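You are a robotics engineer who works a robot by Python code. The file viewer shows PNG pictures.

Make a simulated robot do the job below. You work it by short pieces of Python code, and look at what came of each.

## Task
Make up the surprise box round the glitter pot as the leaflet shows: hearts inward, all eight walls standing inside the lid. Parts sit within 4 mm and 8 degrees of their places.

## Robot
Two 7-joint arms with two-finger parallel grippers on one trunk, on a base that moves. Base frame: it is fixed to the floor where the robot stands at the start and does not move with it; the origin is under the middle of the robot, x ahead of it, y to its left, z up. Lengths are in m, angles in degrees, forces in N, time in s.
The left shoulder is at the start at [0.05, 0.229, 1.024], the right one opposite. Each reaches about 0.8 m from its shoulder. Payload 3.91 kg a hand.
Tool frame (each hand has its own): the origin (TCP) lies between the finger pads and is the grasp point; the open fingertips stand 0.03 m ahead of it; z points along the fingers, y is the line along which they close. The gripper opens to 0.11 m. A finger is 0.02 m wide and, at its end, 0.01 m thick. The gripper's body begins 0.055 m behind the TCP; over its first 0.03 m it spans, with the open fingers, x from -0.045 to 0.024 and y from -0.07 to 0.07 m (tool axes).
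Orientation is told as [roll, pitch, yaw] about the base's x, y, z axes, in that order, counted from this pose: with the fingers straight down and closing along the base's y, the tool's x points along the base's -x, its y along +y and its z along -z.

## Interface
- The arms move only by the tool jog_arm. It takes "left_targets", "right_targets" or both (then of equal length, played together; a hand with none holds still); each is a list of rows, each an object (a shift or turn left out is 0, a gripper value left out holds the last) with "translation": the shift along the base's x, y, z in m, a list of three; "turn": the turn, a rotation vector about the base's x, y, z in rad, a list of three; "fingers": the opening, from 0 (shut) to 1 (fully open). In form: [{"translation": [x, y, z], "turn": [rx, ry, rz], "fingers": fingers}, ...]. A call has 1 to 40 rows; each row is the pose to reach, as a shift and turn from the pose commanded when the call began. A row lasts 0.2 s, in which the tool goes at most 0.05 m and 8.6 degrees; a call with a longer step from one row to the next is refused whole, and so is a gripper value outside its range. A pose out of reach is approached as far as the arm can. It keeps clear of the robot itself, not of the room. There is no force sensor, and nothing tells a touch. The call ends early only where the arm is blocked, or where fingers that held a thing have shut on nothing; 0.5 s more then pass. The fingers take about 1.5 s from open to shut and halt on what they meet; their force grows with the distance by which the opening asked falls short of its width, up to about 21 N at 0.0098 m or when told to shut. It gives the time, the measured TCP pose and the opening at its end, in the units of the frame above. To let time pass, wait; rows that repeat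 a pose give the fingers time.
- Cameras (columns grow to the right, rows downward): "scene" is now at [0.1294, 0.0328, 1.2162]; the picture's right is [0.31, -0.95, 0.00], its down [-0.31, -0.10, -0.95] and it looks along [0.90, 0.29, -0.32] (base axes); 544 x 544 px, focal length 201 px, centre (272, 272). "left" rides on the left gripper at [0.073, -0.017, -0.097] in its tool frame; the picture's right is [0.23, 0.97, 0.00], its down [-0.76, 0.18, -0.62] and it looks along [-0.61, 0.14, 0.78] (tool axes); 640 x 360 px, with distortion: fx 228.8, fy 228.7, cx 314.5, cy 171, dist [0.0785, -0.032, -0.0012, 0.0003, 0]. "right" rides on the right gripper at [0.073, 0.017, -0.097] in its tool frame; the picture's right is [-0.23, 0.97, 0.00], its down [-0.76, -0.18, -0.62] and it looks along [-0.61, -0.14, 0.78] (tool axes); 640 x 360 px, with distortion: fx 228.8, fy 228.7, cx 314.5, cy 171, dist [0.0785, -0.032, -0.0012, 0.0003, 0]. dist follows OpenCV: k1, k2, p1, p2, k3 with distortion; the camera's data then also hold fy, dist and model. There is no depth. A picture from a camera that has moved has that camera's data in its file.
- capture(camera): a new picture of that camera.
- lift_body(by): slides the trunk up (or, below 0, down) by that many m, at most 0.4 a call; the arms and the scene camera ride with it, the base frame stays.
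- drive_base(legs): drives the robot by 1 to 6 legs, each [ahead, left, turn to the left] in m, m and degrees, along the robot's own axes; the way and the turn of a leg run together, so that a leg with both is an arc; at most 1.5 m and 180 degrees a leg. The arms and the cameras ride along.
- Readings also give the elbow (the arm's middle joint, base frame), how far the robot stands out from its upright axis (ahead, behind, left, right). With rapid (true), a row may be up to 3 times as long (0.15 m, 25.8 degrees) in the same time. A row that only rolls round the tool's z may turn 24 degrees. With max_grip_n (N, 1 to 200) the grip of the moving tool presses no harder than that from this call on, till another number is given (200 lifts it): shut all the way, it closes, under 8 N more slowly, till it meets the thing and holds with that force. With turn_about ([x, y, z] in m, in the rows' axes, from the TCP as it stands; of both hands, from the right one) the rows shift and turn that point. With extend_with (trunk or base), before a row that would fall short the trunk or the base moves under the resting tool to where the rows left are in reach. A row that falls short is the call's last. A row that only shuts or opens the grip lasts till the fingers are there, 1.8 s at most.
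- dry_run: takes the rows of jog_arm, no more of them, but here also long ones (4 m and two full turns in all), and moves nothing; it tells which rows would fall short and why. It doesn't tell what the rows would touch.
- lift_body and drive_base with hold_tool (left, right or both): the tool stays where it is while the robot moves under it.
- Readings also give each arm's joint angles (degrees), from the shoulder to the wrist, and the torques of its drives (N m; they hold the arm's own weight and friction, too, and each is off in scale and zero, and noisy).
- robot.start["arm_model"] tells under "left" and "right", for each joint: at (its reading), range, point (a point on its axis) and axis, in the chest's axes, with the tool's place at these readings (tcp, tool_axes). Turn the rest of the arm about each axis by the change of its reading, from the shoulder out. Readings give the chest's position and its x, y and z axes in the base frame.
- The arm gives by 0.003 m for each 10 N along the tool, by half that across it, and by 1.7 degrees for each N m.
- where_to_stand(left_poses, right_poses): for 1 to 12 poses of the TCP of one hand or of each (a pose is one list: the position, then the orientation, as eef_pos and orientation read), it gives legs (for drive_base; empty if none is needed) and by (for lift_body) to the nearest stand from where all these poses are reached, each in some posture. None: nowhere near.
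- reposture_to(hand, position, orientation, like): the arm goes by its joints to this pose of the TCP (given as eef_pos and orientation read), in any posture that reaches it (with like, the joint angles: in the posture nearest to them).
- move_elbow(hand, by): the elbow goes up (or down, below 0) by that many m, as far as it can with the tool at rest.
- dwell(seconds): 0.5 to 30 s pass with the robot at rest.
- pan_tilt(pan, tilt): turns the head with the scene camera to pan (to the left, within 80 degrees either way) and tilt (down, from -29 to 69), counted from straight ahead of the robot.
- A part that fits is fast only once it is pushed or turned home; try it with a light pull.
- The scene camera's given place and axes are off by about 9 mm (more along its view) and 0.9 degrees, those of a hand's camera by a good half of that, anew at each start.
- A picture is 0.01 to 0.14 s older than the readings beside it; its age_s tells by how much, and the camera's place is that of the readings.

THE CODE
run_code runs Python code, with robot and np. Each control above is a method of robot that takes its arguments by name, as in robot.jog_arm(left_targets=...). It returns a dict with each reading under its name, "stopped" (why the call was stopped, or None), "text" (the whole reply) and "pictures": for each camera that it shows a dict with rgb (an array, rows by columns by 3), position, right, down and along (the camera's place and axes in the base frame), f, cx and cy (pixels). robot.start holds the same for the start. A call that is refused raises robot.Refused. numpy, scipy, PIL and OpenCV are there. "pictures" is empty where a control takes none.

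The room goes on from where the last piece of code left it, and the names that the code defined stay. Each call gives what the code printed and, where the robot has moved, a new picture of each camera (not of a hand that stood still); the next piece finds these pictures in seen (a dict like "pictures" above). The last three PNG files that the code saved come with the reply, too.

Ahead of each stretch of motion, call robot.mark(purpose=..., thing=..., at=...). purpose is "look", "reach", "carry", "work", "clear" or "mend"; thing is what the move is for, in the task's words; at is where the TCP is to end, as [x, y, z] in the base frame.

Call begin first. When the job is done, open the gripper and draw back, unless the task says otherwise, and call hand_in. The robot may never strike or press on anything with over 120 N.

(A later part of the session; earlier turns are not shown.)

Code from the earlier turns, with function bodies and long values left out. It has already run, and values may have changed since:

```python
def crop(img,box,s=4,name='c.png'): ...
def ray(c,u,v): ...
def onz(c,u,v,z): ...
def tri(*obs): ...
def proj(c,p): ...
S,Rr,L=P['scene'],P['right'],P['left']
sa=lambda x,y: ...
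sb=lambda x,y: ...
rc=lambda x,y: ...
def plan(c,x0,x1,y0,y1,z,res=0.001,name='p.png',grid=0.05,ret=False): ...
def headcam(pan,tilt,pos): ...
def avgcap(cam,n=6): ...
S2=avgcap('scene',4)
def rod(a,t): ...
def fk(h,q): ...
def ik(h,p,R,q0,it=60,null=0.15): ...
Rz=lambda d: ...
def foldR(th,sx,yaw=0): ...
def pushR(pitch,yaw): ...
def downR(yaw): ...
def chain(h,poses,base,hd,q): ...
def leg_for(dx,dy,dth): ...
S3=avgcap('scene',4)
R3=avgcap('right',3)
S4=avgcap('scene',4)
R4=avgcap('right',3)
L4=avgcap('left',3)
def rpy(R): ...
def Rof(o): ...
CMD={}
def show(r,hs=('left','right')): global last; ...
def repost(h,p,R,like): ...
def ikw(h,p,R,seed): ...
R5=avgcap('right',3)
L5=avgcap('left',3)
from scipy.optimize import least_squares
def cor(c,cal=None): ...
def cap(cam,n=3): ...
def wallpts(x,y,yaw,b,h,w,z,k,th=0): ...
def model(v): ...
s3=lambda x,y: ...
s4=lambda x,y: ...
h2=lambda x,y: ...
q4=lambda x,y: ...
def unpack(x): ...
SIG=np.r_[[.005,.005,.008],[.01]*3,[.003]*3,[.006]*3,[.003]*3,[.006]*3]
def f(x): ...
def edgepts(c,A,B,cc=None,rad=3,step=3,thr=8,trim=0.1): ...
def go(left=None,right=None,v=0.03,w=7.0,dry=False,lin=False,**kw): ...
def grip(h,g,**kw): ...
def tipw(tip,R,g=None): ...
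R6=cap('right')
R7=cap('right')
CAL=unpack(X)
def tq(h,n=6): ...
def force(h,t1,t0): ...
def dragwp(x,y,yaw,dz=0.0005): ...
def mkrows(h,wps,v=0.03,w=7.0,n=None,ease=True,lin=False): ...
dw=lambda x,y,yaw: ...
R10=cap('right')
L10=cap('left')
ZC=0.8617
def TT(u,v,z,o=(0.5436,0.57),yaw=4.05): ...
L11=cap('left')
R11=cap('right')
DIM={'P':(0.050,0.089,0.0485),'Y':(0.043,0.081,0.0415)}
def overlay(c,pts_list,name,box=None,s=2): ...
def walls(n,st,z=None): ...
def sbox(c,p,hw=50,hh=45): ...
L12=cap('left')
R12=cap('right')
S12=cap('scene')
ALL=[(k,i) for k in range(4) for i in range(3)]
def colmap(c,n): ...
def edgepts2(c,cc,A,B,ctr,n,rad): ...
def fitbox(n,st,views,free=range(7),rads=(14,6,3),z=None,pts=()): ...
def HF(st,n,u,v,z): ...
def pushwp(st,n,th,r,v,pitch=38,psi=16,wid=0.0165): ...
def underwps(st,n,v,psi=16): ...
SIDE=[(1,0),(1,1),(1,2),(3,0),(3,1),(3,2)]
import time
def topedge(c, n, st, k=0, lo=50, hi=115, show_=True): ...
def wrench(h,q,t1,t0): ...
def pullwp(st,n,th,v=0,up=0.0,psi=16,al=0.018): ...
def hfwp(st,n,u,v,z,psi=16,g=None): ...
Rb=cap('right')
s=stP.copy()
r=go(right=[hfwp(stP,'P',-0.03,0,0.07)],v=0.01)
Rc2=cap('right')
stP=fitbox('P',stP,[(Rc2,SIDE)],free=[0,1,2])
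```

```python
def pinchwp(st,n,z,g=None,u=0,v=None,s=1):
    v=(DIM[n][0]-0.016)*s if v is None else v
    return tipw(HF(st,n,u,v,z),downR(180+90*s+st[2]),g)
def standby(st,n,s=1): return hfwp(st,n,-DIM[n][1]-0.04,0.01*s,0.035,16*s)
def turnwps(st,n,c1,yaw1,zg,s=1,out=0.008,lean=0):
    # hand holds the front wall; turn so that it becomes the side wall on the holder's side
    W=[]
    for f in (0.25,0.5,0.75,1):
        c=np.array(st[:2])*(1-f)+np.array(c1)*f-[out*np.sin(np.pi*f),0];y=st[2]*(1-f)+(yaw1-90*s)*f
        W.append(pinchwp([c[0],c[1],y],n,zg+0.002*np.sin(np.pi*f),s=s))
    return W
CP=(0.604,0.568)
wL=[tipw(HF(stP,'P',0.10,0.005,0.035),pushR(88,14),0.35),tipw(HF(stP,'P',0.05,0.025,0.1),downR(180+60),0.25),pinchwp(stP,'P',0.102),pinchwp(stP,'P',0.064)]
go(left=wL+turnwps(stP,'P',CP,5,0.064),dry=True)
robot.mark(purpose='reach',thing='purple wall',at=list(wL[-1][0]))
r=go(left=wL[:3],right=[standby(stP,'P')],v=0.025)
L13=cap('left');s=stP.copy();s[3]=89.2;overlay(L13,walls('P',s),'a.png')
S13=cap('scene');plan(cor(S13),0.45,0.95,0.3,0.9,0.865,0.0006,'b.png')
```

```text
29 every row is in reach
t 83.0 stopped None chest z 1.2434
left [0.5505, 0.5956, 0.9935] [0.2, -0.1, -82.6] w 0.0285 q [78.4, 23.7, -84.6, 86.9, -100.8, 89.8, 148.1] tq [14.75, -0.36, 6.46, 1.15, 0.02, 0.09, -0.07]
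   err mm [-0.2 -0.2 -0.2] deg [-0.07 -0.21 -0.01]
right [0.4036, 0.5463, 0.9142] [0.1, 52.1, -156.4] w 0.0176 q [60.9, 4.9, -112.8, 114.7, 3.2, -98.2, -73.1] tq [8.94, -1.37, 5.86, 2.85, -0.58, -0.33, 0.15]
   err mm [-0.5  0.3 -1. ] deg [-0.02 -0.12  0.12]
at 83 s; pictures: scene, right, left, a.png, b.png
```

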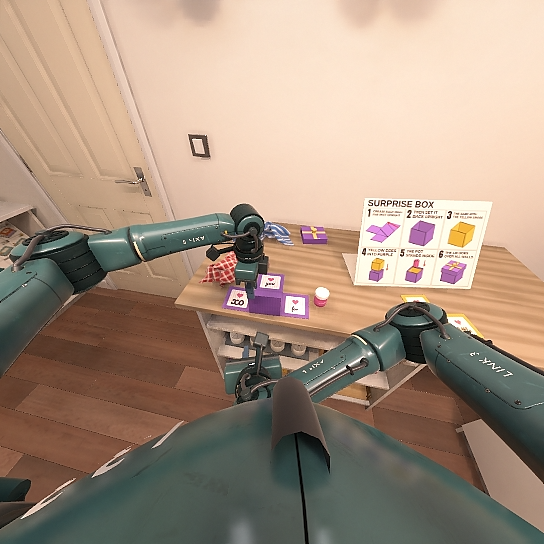

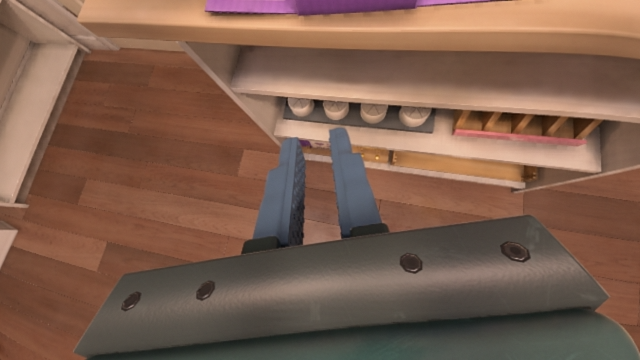

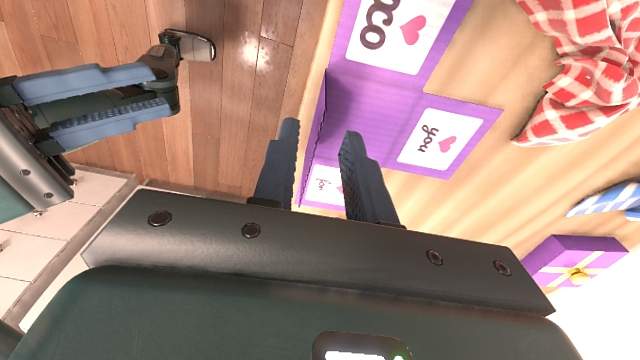

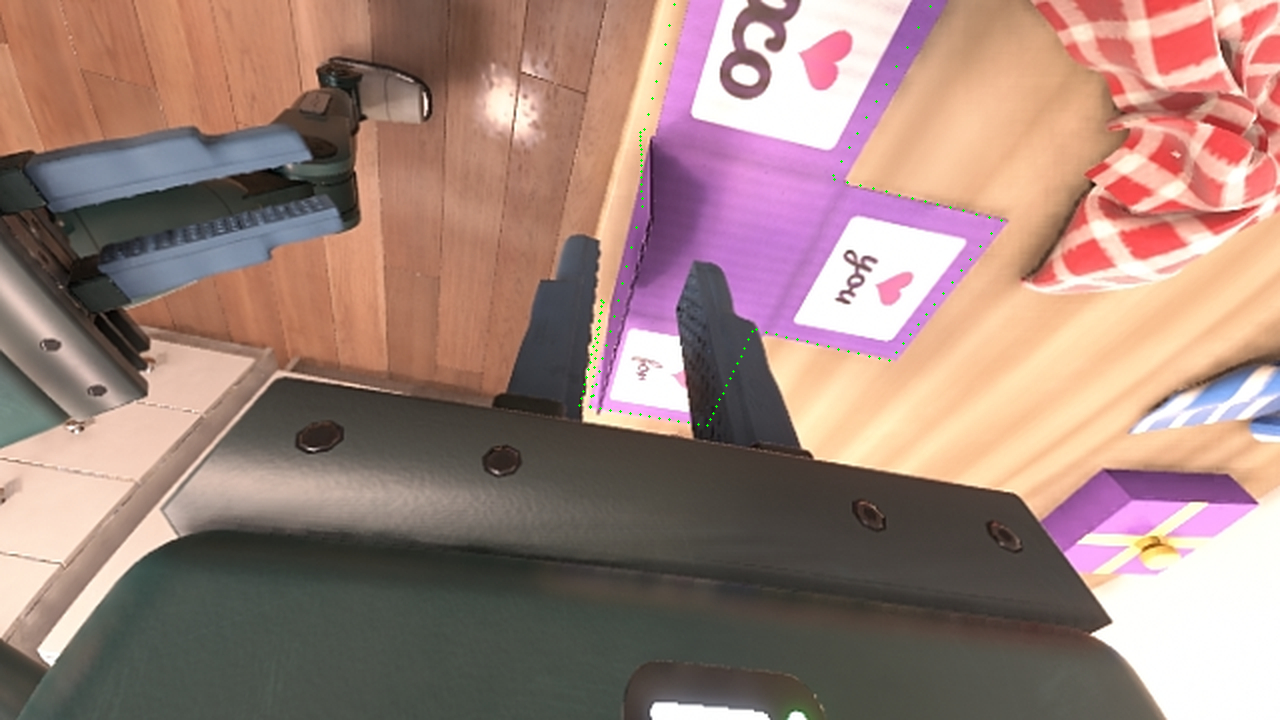

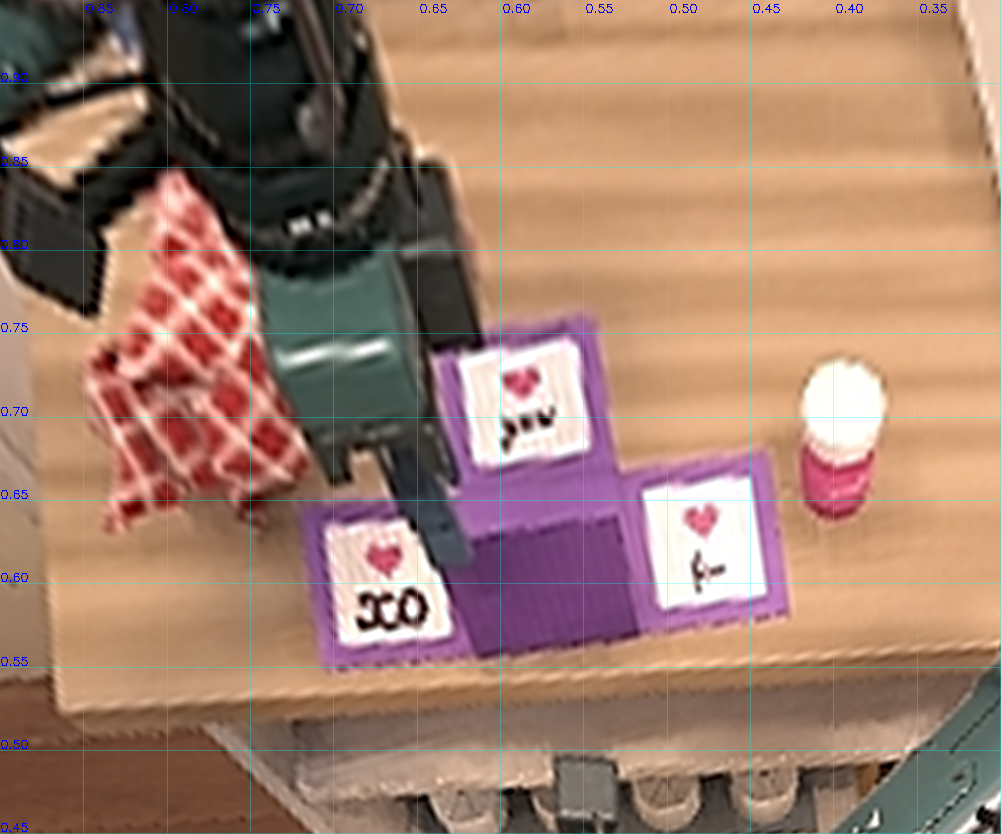

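```python
from scipy.sparse import lil_matrix
STATES={'P0':['P',np.array([0.763,0.555,9.1,3,2,4,3.])],'Y0':['Y',np.array([0.658,0.050,16.3,2,2,2,2.])],
 'P1':['P',np.array([0.631,0.568,7.7,3,2,4,6.])],'P2':['P',np.array([0.6055,0.568,7.7,2,2,4,6.])],'P3':['P',np.array([0.6055,0.5685,7.5,89.2,2,4,6.])]}
noL=[e for e in ALL if e[0]!=3]
BV=[(c,[('P0',noL),('Y0',ALL)]) for c in (S3,S4,R3,R4)]+[(S2,[('Y0',ALL)]),(Rr,[('Y0',ALL)]),(R5,[('P0',noL)]),(L5,[('P0',[(0,0),(0,1),(0,2)])]),(L4,[('Y0',[(3,0),(3,1),(3,2),(2,1),(2,2)]),('P0',[(1,1),(0,1)])]),
 (R6,[('P0',[(1,0),(1,1),(1,2),(2,0),(2,2),(3,2)])]),(R7,[('P0',[(1,0),(1,1),(1,2),(2,0),(2,2),(3,2)])]),
 (R10,[('P1',SIDE)]),(L10,[('P1',[(1,0),(1,1),(1,2),(2,0),(2,1),(2,2)])]),(L11,[('P1',[(1,2),(2,0),(2,2),(3,0),(3,1),(1,1)])]),(R11,[('P1',[(0,0),(0,1),(0,2)])]),
 (R12,[('P2',[(0,0),(0,1),(0,2)])]),(L12,[('P2',[(1,2),(2,0),(2,2),(3,0),(3,1),(1,1)])]),(S12,[('P2',[e for e in ALL if e[0]!=2])]),
 (Rc2,[('P3',SIDE+[(2,0),(2,2)])]),(L13,[('P3',[(2,0),(2,1),(2,2),(3,0),(3,2),(1,1)])]),(S13,[('P3',SIDE+[(2,0),(2,1)])])]
BP=[(18,'P3',0,1,(239.5,82.5)),(18,'P3',0,2,(406,82.5)),(19,'P3',0,1,(326,107)),(19,'P3',0,0,(326,70)),(19,'P3',0,2,(299,206))]
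FING=[('right',R5,R5p:=(np.array([0.6398,0.5002,1.0101]),Rof([-0.3,35.0,-157.9])),[((410,112),(0.01,0.055,0.03)),((409,140),(-0.01,0.055,0.03))]),
      ('left',L5,(np.array([0.5684,0.7611,1.1002]),Rof([0.1,0.1,-175.7])),[((230,104),(0.01,-0.055,0.03)),((231,133),(-0.01,-0.055,0.03))])]
def runBA(rads=(6,3)):
    global CAL
    names=list(STATES);nv=len(BV)
    x=np.r_[CAL['scene'],CAL['right'],CAL['left'],DIM['P'],DIM['Y'],np.concatenate([STATES[k][1] for k in names]),np.zeros(6*nv)]
    x0=x.copy();x0[:18]=0;o2=24+7*len(names)
    sg=np.r_[SIG,[.002]*6,np.tile([.02,.02,5,5,5,5,5],len(names)),np.tile([.0005]*3+[.002]*3,nv)]
    def camof(x,j):
        c=BV[j][0];i=('scene','right','left').index(c['name']);return cor(c,{c['name']:x[6*i:6*i+6]+x[o2+6*j:o2+6*j+6]})
    def Wof(x):
        o={}
        for j,k in enumerate(names):
            s=x[24+7*j:31+7*j];d=x[18:21] if STATES[k][0]=='P' else x[21:24]
            o[k]=np.array([wallpts(*s[:3],*d,ZC,q,s[3+q]) for q in range(4)])
        return o
    for rad in rads:
        W=Wof(x);E=[]
        for j,(c,lst) in enumerate(BV):
            cc=camof(x,j)
            for sn,es in lst:
                w=W[sn];e=[(k,i,*o) for k,i in es for o in edgepts2(c,cc,w[k][i],w[k][(i+1)%4],w[k].mean(0),STATES[sn][0],3 if c['name']=='scene' else rad)]
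                if e:E.append((j,sn,*[np.array([a[q] for a in e]) for q in range(5)]))
        def ff(x,sep=False):
            W=Wof(x);C=[camof(x,j) for j in range(nv)];o=[]
            for j,sn,k,i,t,p,nn in E:
                A=W[sn][k,i];B=W[sn][k,(i+1)%4];e=((proj(C[j],A+(B-A)*t[:,None])-p)*nn).sum(1);o.append(np.sign(e)*np.sqrt(np.log1p(e*e)))
            for j,sn,k,i,uv in BP: o.append((proj(C[j],W[sn][k,i])[0]-uv)*1.5)
            for h,c,(p,R),lst in FING:
                i=('scene','right','left').index(h)
                for uv,q in lst:o.append((proj(cor(c,{h:x[6*i:6*i+6]}),p+R@q)[0]-uv)/1.5)
            return o if sep else np.r_[np.concatenate(o),(x-x0)/sg]
        x=least_squares(ff,x,x_scale=sg,max_nfev=10).x
    CAL={'scene':x[:6],'right':x[6:12],'left':x[12:18]};print(CAL,x[18:24])
    for j,k in enumerate(names): STATES[k][1]=x[24+7*j:31+7*j];print(k,STATES[k][1])
    print([round(float(np.median(abs(o))),2) for o in ff(x,True)]);print('view noise',(x[o2:]/sg[o2:]).reshape(-1,6).std(0))
    return x
t0=time.time();XB=runBA();print(time.time()-t0)
```

```text
{'scene': array([-0.0017,  0.0042, -0.0024, -0.0114,  0.0194, -0.0017]), 'right': array([-0.0028, -0.0045,  0.0007,  0.0024,  0.0093,  0.0066]), 'left': array([-0.0042,  0.0014, -0.0035,  0.0036, -0.0023, -0.0021])} [0.0508 0.0895 0.049  0.0435 0.0815 0.0431]
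P0 [ 0.7642  0.5566  9.382  -0.2897  0.2182  0.5031  0.9675]
Y0 [ 0.66    0.0506 16.6958 -0.2736 -0.2198 -0.1631  0.6328]
P1 [ 0.6318  0.5688  8.3045 -0.9875  0.0426  0.5449  4.3651]
P2 [0.6076 0.5697 7.9225 0.0624 0.2546 0.9539 4.6445]
P3 [ 0.6084  0.5695  7.5711 88.381   0.516   1.1969  4.2773]
[0.24, 0.2, 0.22, 0.23, 0.16, 0.21, 0.22, 0.22, 0.23, 0.22, 0.23, 0.01, 0.21, 0.22, 0.21, 0.12, 0.19, 0.2, 0.03, 0.17, 0.06, 0.13, 0.22, 0.22, 0.05, 0.22, 1.04, 0.85, 0.38, 1.54, 0.77, 0.49, 1.07, 0.55, 0.9]
view noise [0.4152 0.7716 0.5471 0.5708 0.4664 0.4689]
8.074841499328613
at 83 s; pictures: none, as the robot has not moved
```

```python
DIM['P']=(0.0506,0.0895,0.049);DIM['Y']=(0.0443,0.0805,0.0428)
stP=STATES['P3'][1].copy()
wp=[pinchwp(stP,'P',0.09),pinchwp(stP,'P',0.064,0.12)]
robot.mark(purpose='reach',thing='purple wall',at=list(wp[-1][0]))
r=go(left=wp,v=0.015);r=grip('left',0)
wp=turnwps(stP,'P',CP,5,0.064)
robot.mark(purpose='carry',thing='purple cross',at=list(wp[-1][0]))
r=go(left=wp,v=0.02)
L14=cap('left');R14=cap('right');S14=cap('scene')
stP=fitbox('P',[*CP,5,0,0,4,90],[(S14,[(0,0),(0,1),(0,2),(1,0),(1,1),(1,2)]),(R14,[(0,0),(0,1),(0,2)]),(L14,[(1,2),(2,0),(2,2),(2,1),(1,1)])],free=range(6))
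overlay(L14,walls('P',stP),'a.png');overlay(R14,walls('P',stP),'b.png');overlay(S14,walls('P',stP),'c.png',sbox(S14,[.6,.57,.88],70,70),7);
```

```text
t 84.0 stopped None chest z 1.2434
left [0.5533, 0.5973, 0.9533] [-0.1, -0.2, -82.7] w 0.0131 q [74.9, 22.9, -86.5, 84.1, -103.5, 86.1, 146.7] tq [14.45, 0.51, 6.18, 1.78, -0.04, 0.06, -0.07]
   err mm [-0.4  0.2 -2.4] deg [-0.21  0.07 -0.27]
t 84.6 stopped None chest z 1.2435
left [0.5534, 0.5975, 0.9535] [0.1, 0.0, -82.7] w 0.0008 q [74.9, 22.9, -86.5, 84.1, -103.5, 86.1, 146.7] tq [14.01, -0.24, 6.16, 1.69, 0.04, 0.15, -0.06]
   err mm [-0.3  0.4 -2.2] deg [ 0.01 -0.1  -0.27]
t 88.0 stopped None chest z 1.2438
left [0.6346, 0.6213, 0.9557] [0.1, -0.2, -175.2] w 0.0009 q [79.1, 12.7, -89.0, 56.2, -97.9, 83.0, 36.8] tq [15.91, -0.18, 5.11, 1.32, 0.0, 0.0, -0.08]
   err mm [ 0.5 -0.1  0. ] deg [-0.12  0.19 -0.2 ]
fit [ 0.6054  0.5684  4.7225  0.8908 -0.4422  3.1525 90.    ] [(48, 0.27), (60, 0.48), (70, 0.27)]
at 88 s; pictures: scene, left, a.png, b.png, c.png
```

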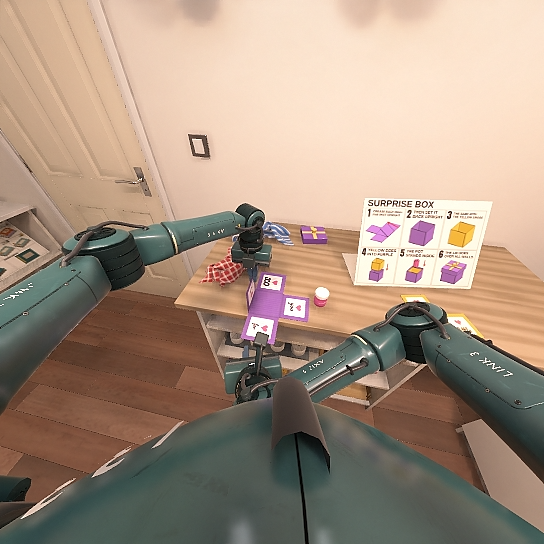

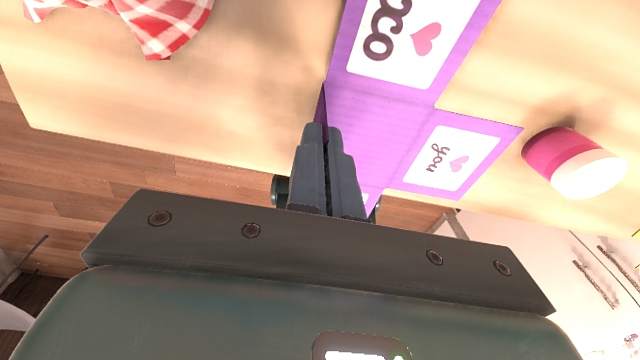

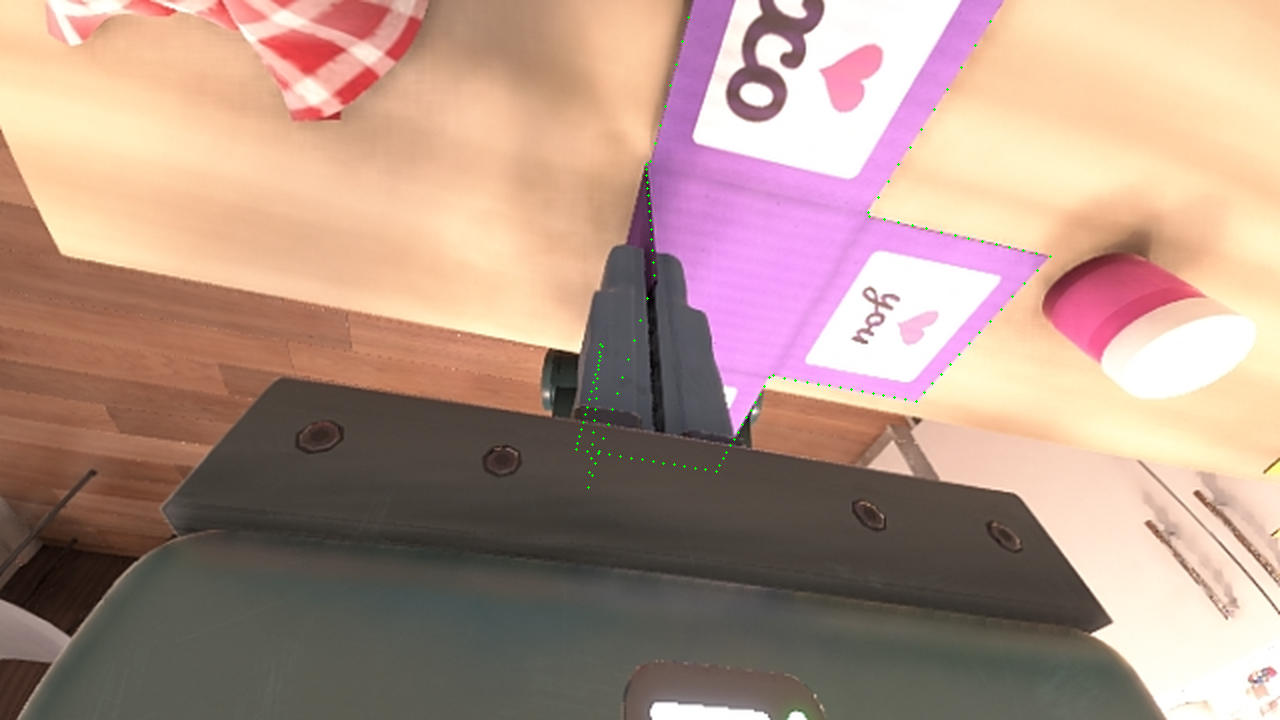

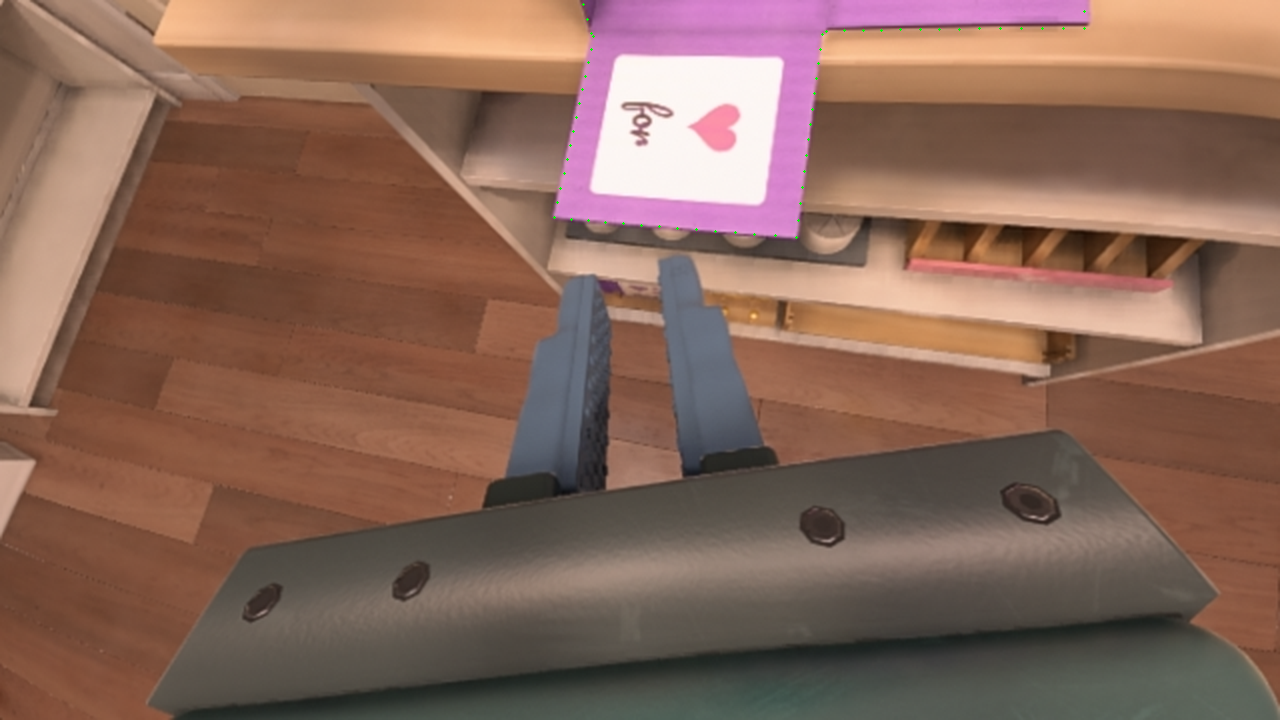

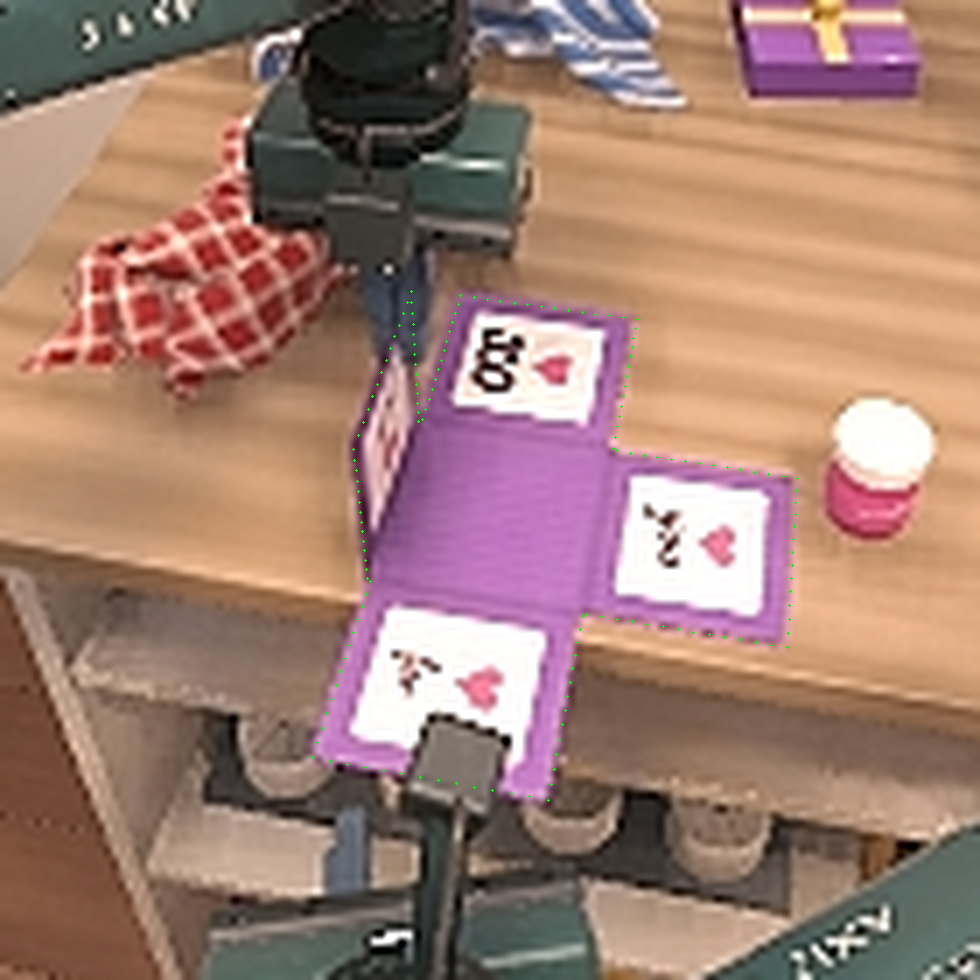

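```python
def raisewps(st,n,s=1,end=84):
    rr=DIM[n][1]-0.029
    return underwps(st,n,0.022*s,16*s)+[pushwp(st,n,t,rr,v*s,psi=16*s) for t,v in ((40,.022),(60,.02),(end,.016))]
def creasewps(st,n,s=1,end=164):
    rr=DIM[n][1]-0.034
    return [pushwp(st,n,t,r_,0.012*s,psi=16*s) for t,r_ in ((100,rr+.002),(120,rr),(140,rr),(end,rr))]
def backwps(st,n,s=1):
    rr=DIM[n][1]-0.034
    return [pushwp(st,n,t,r_,0.012*s,psi=16*s) for t,r_ in ((140,rr),(120,rr),(100,rr+.003),(74,rr+.012))]
robot.mark(purpose='work',thing='purple wall',at=list(creasewps(stP,'P')[-1][0]))
r=go(right=raisewps(stP,'P'),left=[(CMD['left'][0]-[0,0,0.002],CMD['left'][1],0)],v=0.018)
Ra=cap('right');La=cap('left');s=stP.copy();s[3]=topedge(Ra,'P',stP,lo=70);overlay(Ra,walls('P',s),'a.png');overlay(La,walls('P',s),'b.png');
```

```text
t 91.4 stopped None chest z 1.2443
left [0.6349, 0.6213, 0.9554] [0.1, -0.1, -175.1] w 0.0009 q [78.9, 12.7, -89.1, 56.2, -98.1, 82.7, 37.0] tq [15.76, 0.21, 5.17, 1.49, 0.15, 0.18, -0.06]
   err mm [ 0.8 -0.1  1.7] deg [-0.11  0.09 -0.1 ]
right [0.5155, 0.5688, 0.9398] [0.3, 52.0, -159.1] w 0.0176 q [68.9, 8.2, -105.3, 102.8, 12.6, -83.8, -79.7] tq [12.04, -0.22, 6.72, 1.99, -0.79, -0.23, 0.09]
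   err mm [ 1.3 -1.6  0.6] deg [-0.17 -0.07 -0.06]
top edge angle 81.0 score 16.1
at 91 s; pictures: scene, right, a.png, b.png
```

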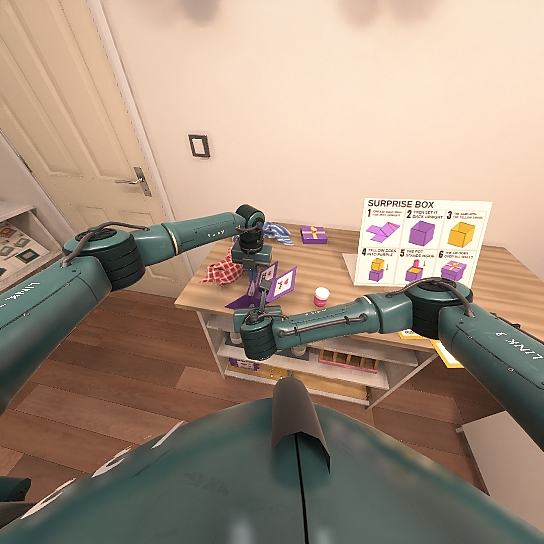

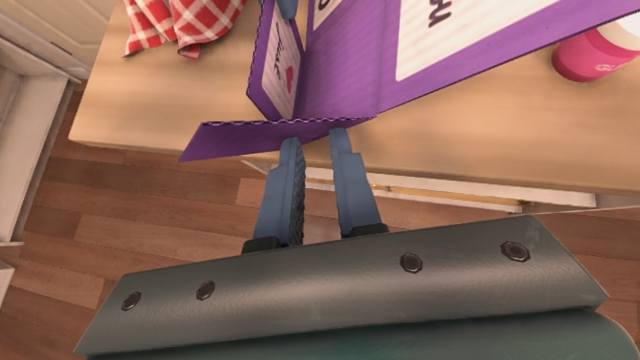

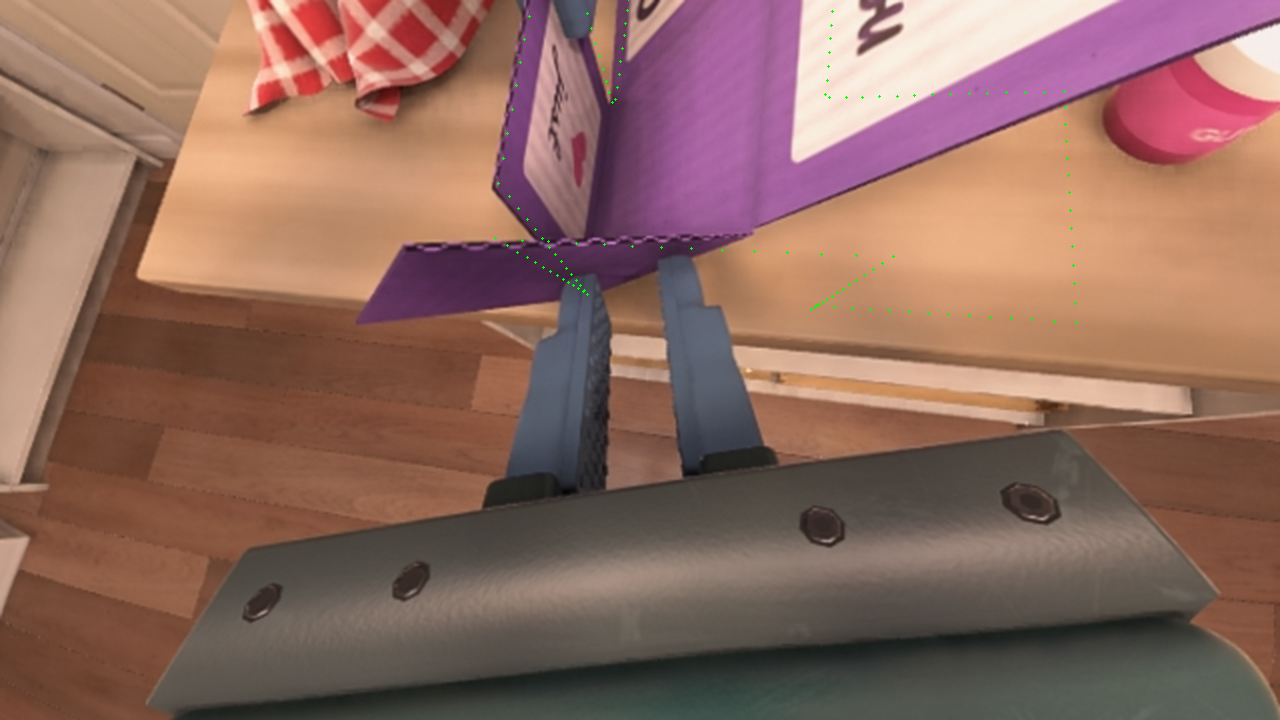

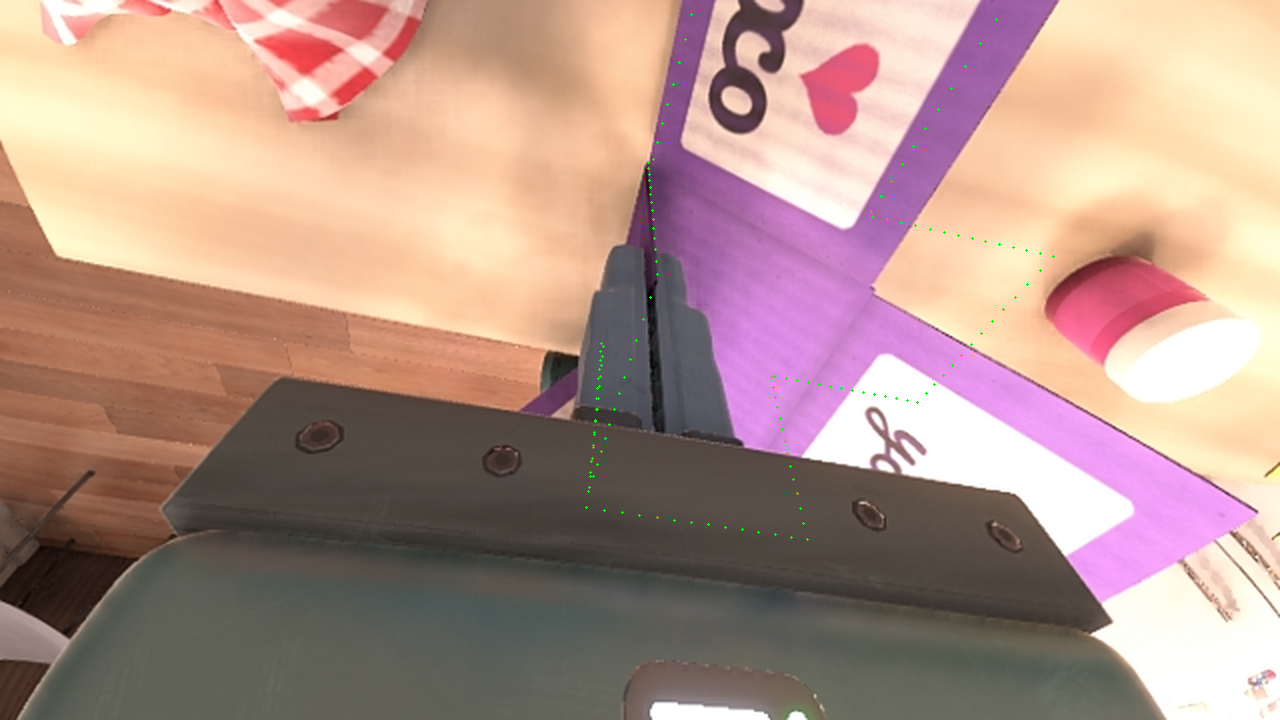

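```python
def tilt(P,st,n,al,s=1):
    o=HF(st,n,0,s*DIM[n][0],0);return (P-o)@rod(Rz(st[2])[:,0],np.radians(-s*al)).T+o
def ff(x):
    s=stP.copy();s[3]=x[1];W=[tilt(w,stP,'P',x[0]) for w in walls('P',s)]
    return np.r_[proj(cor(La),W[1][3])[0]-(437,145),proj(cor(Ra),W[1][0])[0]-(378,114),proj(cor(Ra),W[0][1])[0]-(178,162),proj(cor(Ra),W[0][2])[0]-(202,122)]
so=least_squares(ff,[25,80]);print(so.x,so.fun)
al=so.x[0];a0=np.degrees(np.arctan2(0.060,0.047));wp=[]
for f_ in (0.35,0.7,1):
    a=np.radians(a0-(al+2)*f_);rad=0.076+0.014*f_
    wp.append(pushwp(stP,'P',83,rad*np.sin(a),0.0506-rad*np.cos(a)+0.012));print(rad*np.sin(a),0.0506-rad*np.cos(a)+0.012)
assert rad*np.sin(a)>0.026
robot.mark(purpose='mend',thing='purple cross',at=list(wp[-1][0]))
r=go(right=wp,v=0.01)
Ra=cap('right');La=cap('left');s=stP.copy();s[3]=topedge(Ra,'P',stP,lo=70);overlay(Ra,walls('P',s),'a.png');overlay(La,walls('P',s),'b.png');
```

```text
[46.4513 67.7111] [ 1.1769  1.4782 -0.5913 -3.4169  2.4952 -1.4828  0.5751  0.3315]
0.04636677767711292 -0.00369428276888727
0.026529766353852766 -0.018995413456946112
0.005456616761827393 -0.027234432894712172
Traceback (most recent call last):
  File "code38", line 12, in <module>
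    assert rad*np.sin(a)>0.026
           ^^^^^^^^^^^^^^^^^^^
AssertionError
at 91 s; pictures: none, as the robot has not moved
```

```python
wp=[hfwp(stP,'P',-0.04,0.02,0.045),hfwp(stP,'P',-0.062,0.035,0.015),hfwp(stP,'P',-0.07,0.058,-0.002)]
robot.mark(purpose='mend',thing='purple cross',at=list(wp[-1][0]))
r=go(right=wp,v=0.015)
Ra=cap('right');La=cap('left');s=stP.copy();s[3]=topedge(Ra,'P',stP,lo=15,hi=60);overlay(Ra,walls('P',s),'a.png');overlay(La,walls('P',s),'b.png');
```

```text
t 93.3 stopped None chest z 1.2443
right [0.4587, 0.6051, 0.8772] [0.3, 52.1, -159.1] w 0.0176 q [59.6, -2.5, -110.5, 92.4, 5.8, -85.7, -74.5] tq [9.76, -2.08, 5.99, 2.75, -0.6, -0.26, 0.15]
   err mm [ 0.4 -2.8 -1. ] deg [-0.14 -0.16 -0.06]
top edge angle 29.4 score 86.2
at 93 s; pictures: scene, right, a.png, b.png
```

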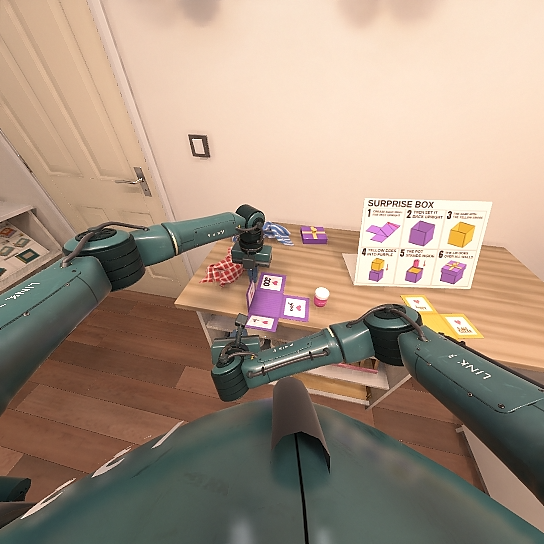

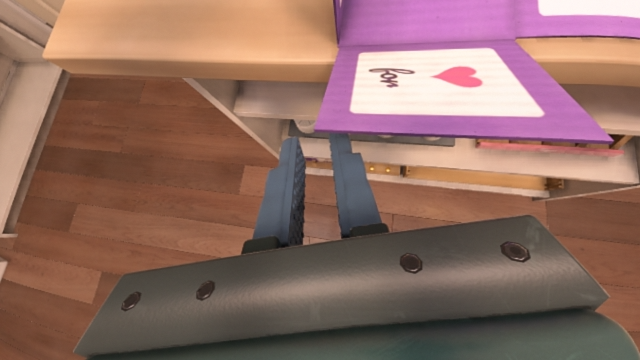

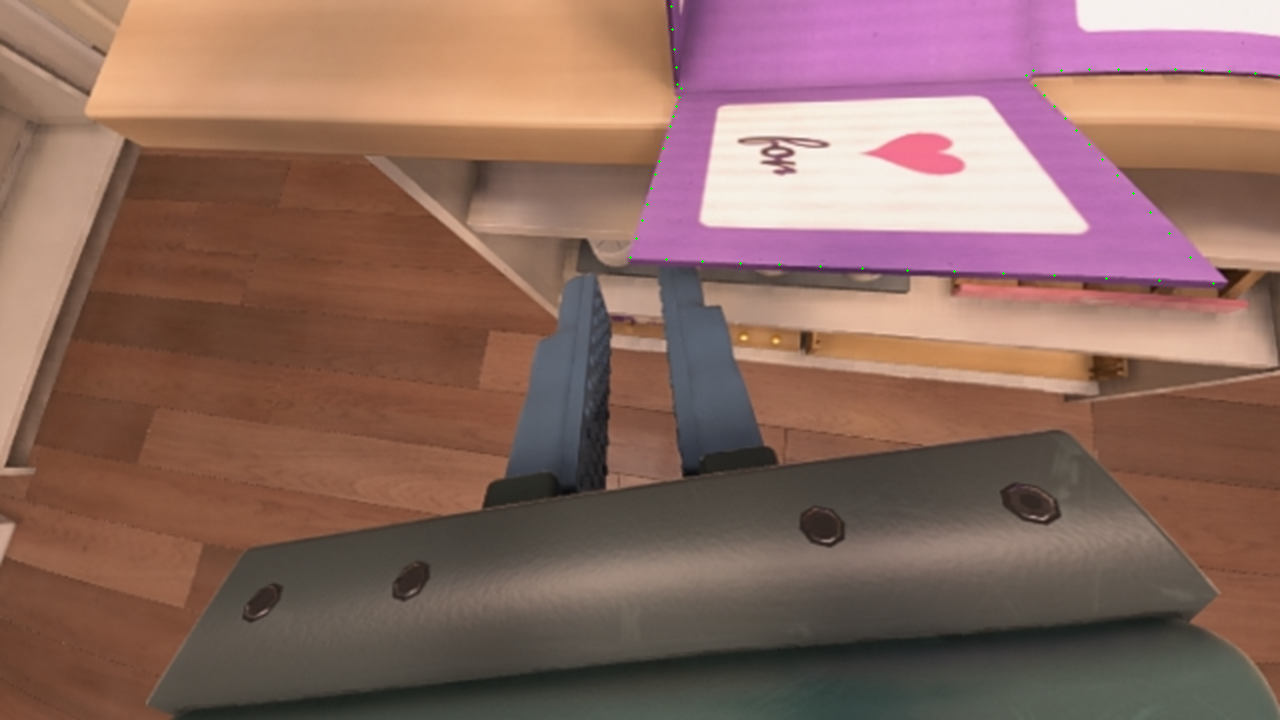

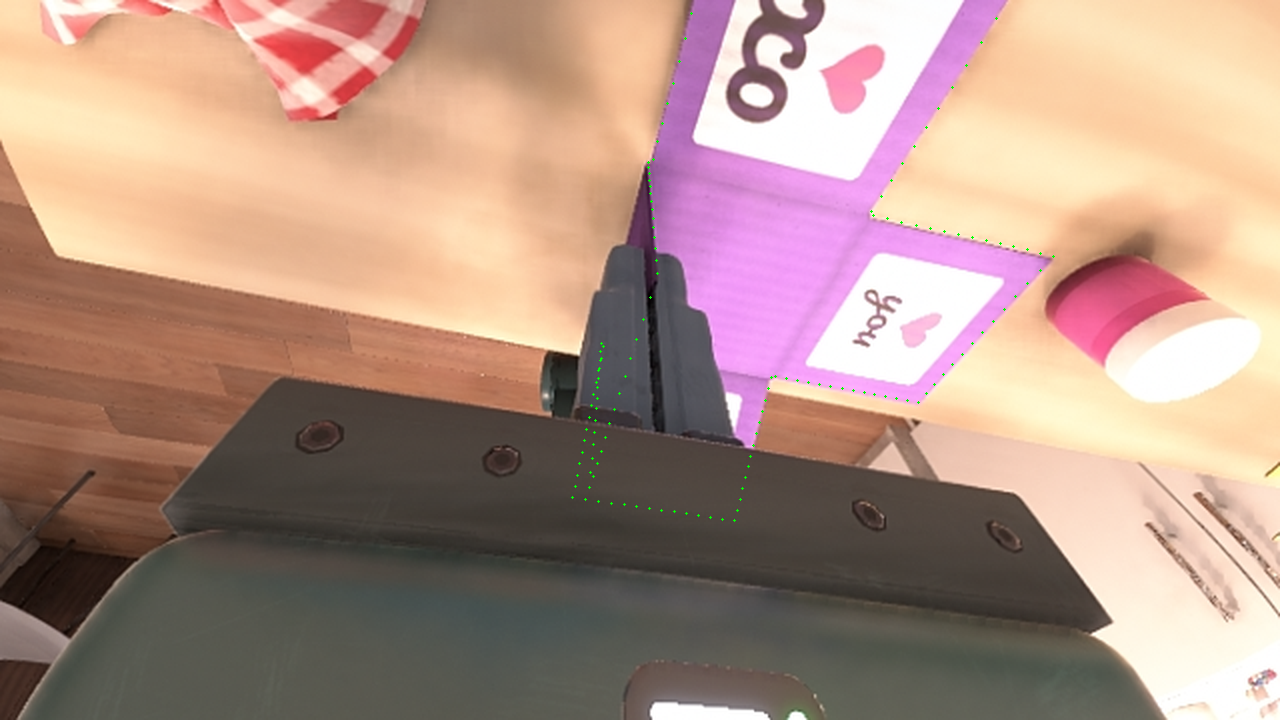

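```python
def risewps(st,n,s=1):
    b,h,w=DIM[n]
    return [pushwp(st,n,t,h-dr,(w+dv)*s,psi=16*s) for t,dr,dv in ((36,.016,.004),(48,.018,.001),(61,.022,-.007),(73,.026,-.018),(84,.03,-.033))]
robot.mark(purpose='work',thing='purple wall',at=list(creasewps(stP,'P')[-1][0]))
r=go(right=[pushwp(stP,'P',22,0.073,0.054)]+risewps(stP,'P'),v=0.015)
Ra=cap('right');La=cap('left');s=stP.copy();s[3]=topedge(Ra,'P',stP,lo=70);overlay(Ra,walls('P',s),'a.png');
```

```text
t 95.3 stopped None chest z 1.2435
right [0.514, 0.5709, 0.9391] [0.2, 52.1, -159.1] w 0.0175 q [68.8, 7.9, -105.3, 102.6, 12.5, -83.9, -79.7] tq [11.48, -0.4, 6.84, 2.82, -0.68, -0.23, 0.13]
   err mm [-0.3  0.5  0.9] deg [-0.08 -0.14  0.02]
top edge angle 84.8 score 55.3
at 95 s; pictures: scene, right, a.png
```

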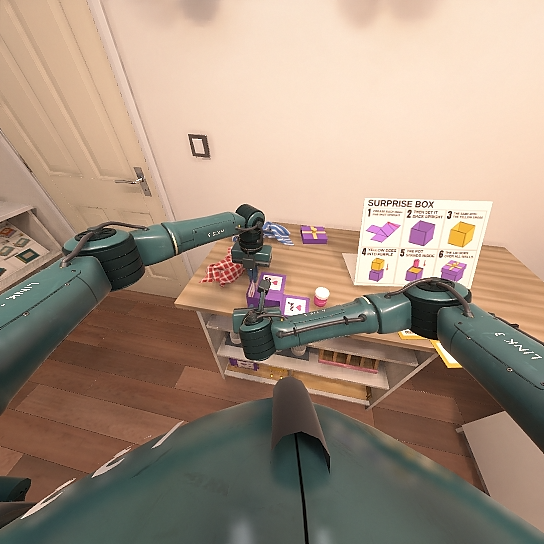

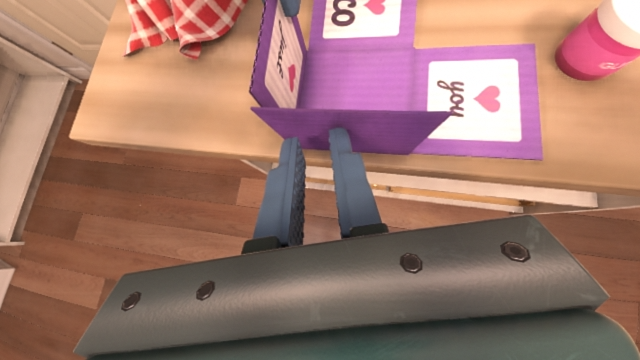

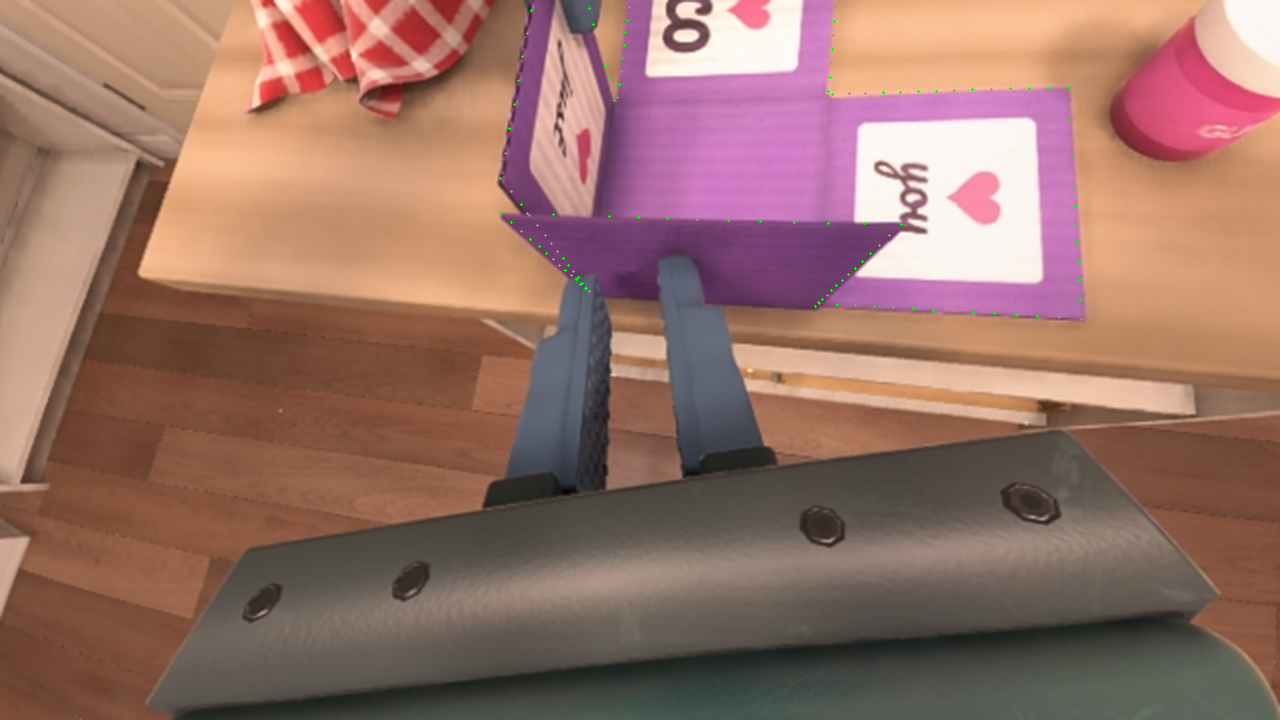

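```python
def crease(st,n,hold,s=1,end=164):
    F='right' if s==1 else 'left';nm={'P':'purple wall','Y':'yellow wall'}[n]
    cw=creasewps(st,n,s,end)
    robot.mark(purpose='work',thing=nm,at=list(cw[-1][0]))
    go(**{F:cw[:1]},v=0.01);c=cap(F);a=topedge(c,n,st,lo=85,hi=110)
    if abs(a-100.5)>3:
        q=st.copy();q[3]=a;overlay(c,walls(n,q),'a.png');raise RuntimeError('wall not where expected')
    go(**{F:cw[1:]},v=0.016);robot.dwell(seconds=hold);c=cap(F);q=st.copy();q[3]=162;overlay(c,walls(n,q),'a.png')
    bw=backwps(st,n,s);robot.mark(purpose='clear',thing=nm,at=list(bw[-1][0]))
    go(**{F:bw},v=0.018);c=cap(F);q[3]=topedge(c,n,st,lo=76,hi=125);overlay(c,walls(n,q),'b.png');return c,q[3]
Rc2,a=crease(stP,'P',5)
```

```text
t 96.3 stopped None chest z 1.2435
right [0.5336, 0.5649, 0.9385] [0.2, 52.0, -159.2] w 0.0175 q [69.5, 9.3, -104.9, 100.8, 13.1, -80.8, -80.8] tq [12.59, -0.04, 6.59, 2.1, -0.6, -0.19, 0.19]
   err mm [ 0.4 -3.   0.2] deg [-0.12 -0.04 -0.08]
top edge angle 102.2 score 51.3
t 97.6 stopped None chest z 1.2435
right [0.5819, 0.5713, 0.9048] [0.3, 52.0, -159.1] w 0.0176 q [67.7, 8.5, -105.5, 88.4, 12.0, -69.8, -82.6] tq [12.52, -0.79, 6.6, 2.36, -0.62, -0.18, 0.2]
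   err mm [-1.1 -0.7  2.1] deg [-0.17 -0.07 -0.06]
t 104.4 stopped None chest z 1.2435
right [0.4999, 0.5632, 0.9413] [0.2, 52.1, -159.1] w 0.0176 q [67.9, 8.5, -105.2, 105.8, 11.5, -86.8, -79.2] tq [10.97, -0.9, 6.56, 2.19, -0.65, -0.14, 0.15]
   err mm [-1.8 -2.1 -0.4] deg [-0.08 -0.14  0.02]
top edge angle 94.6 score 52.0
at 104 s; pictures: scene, right, a.png, b.png
```

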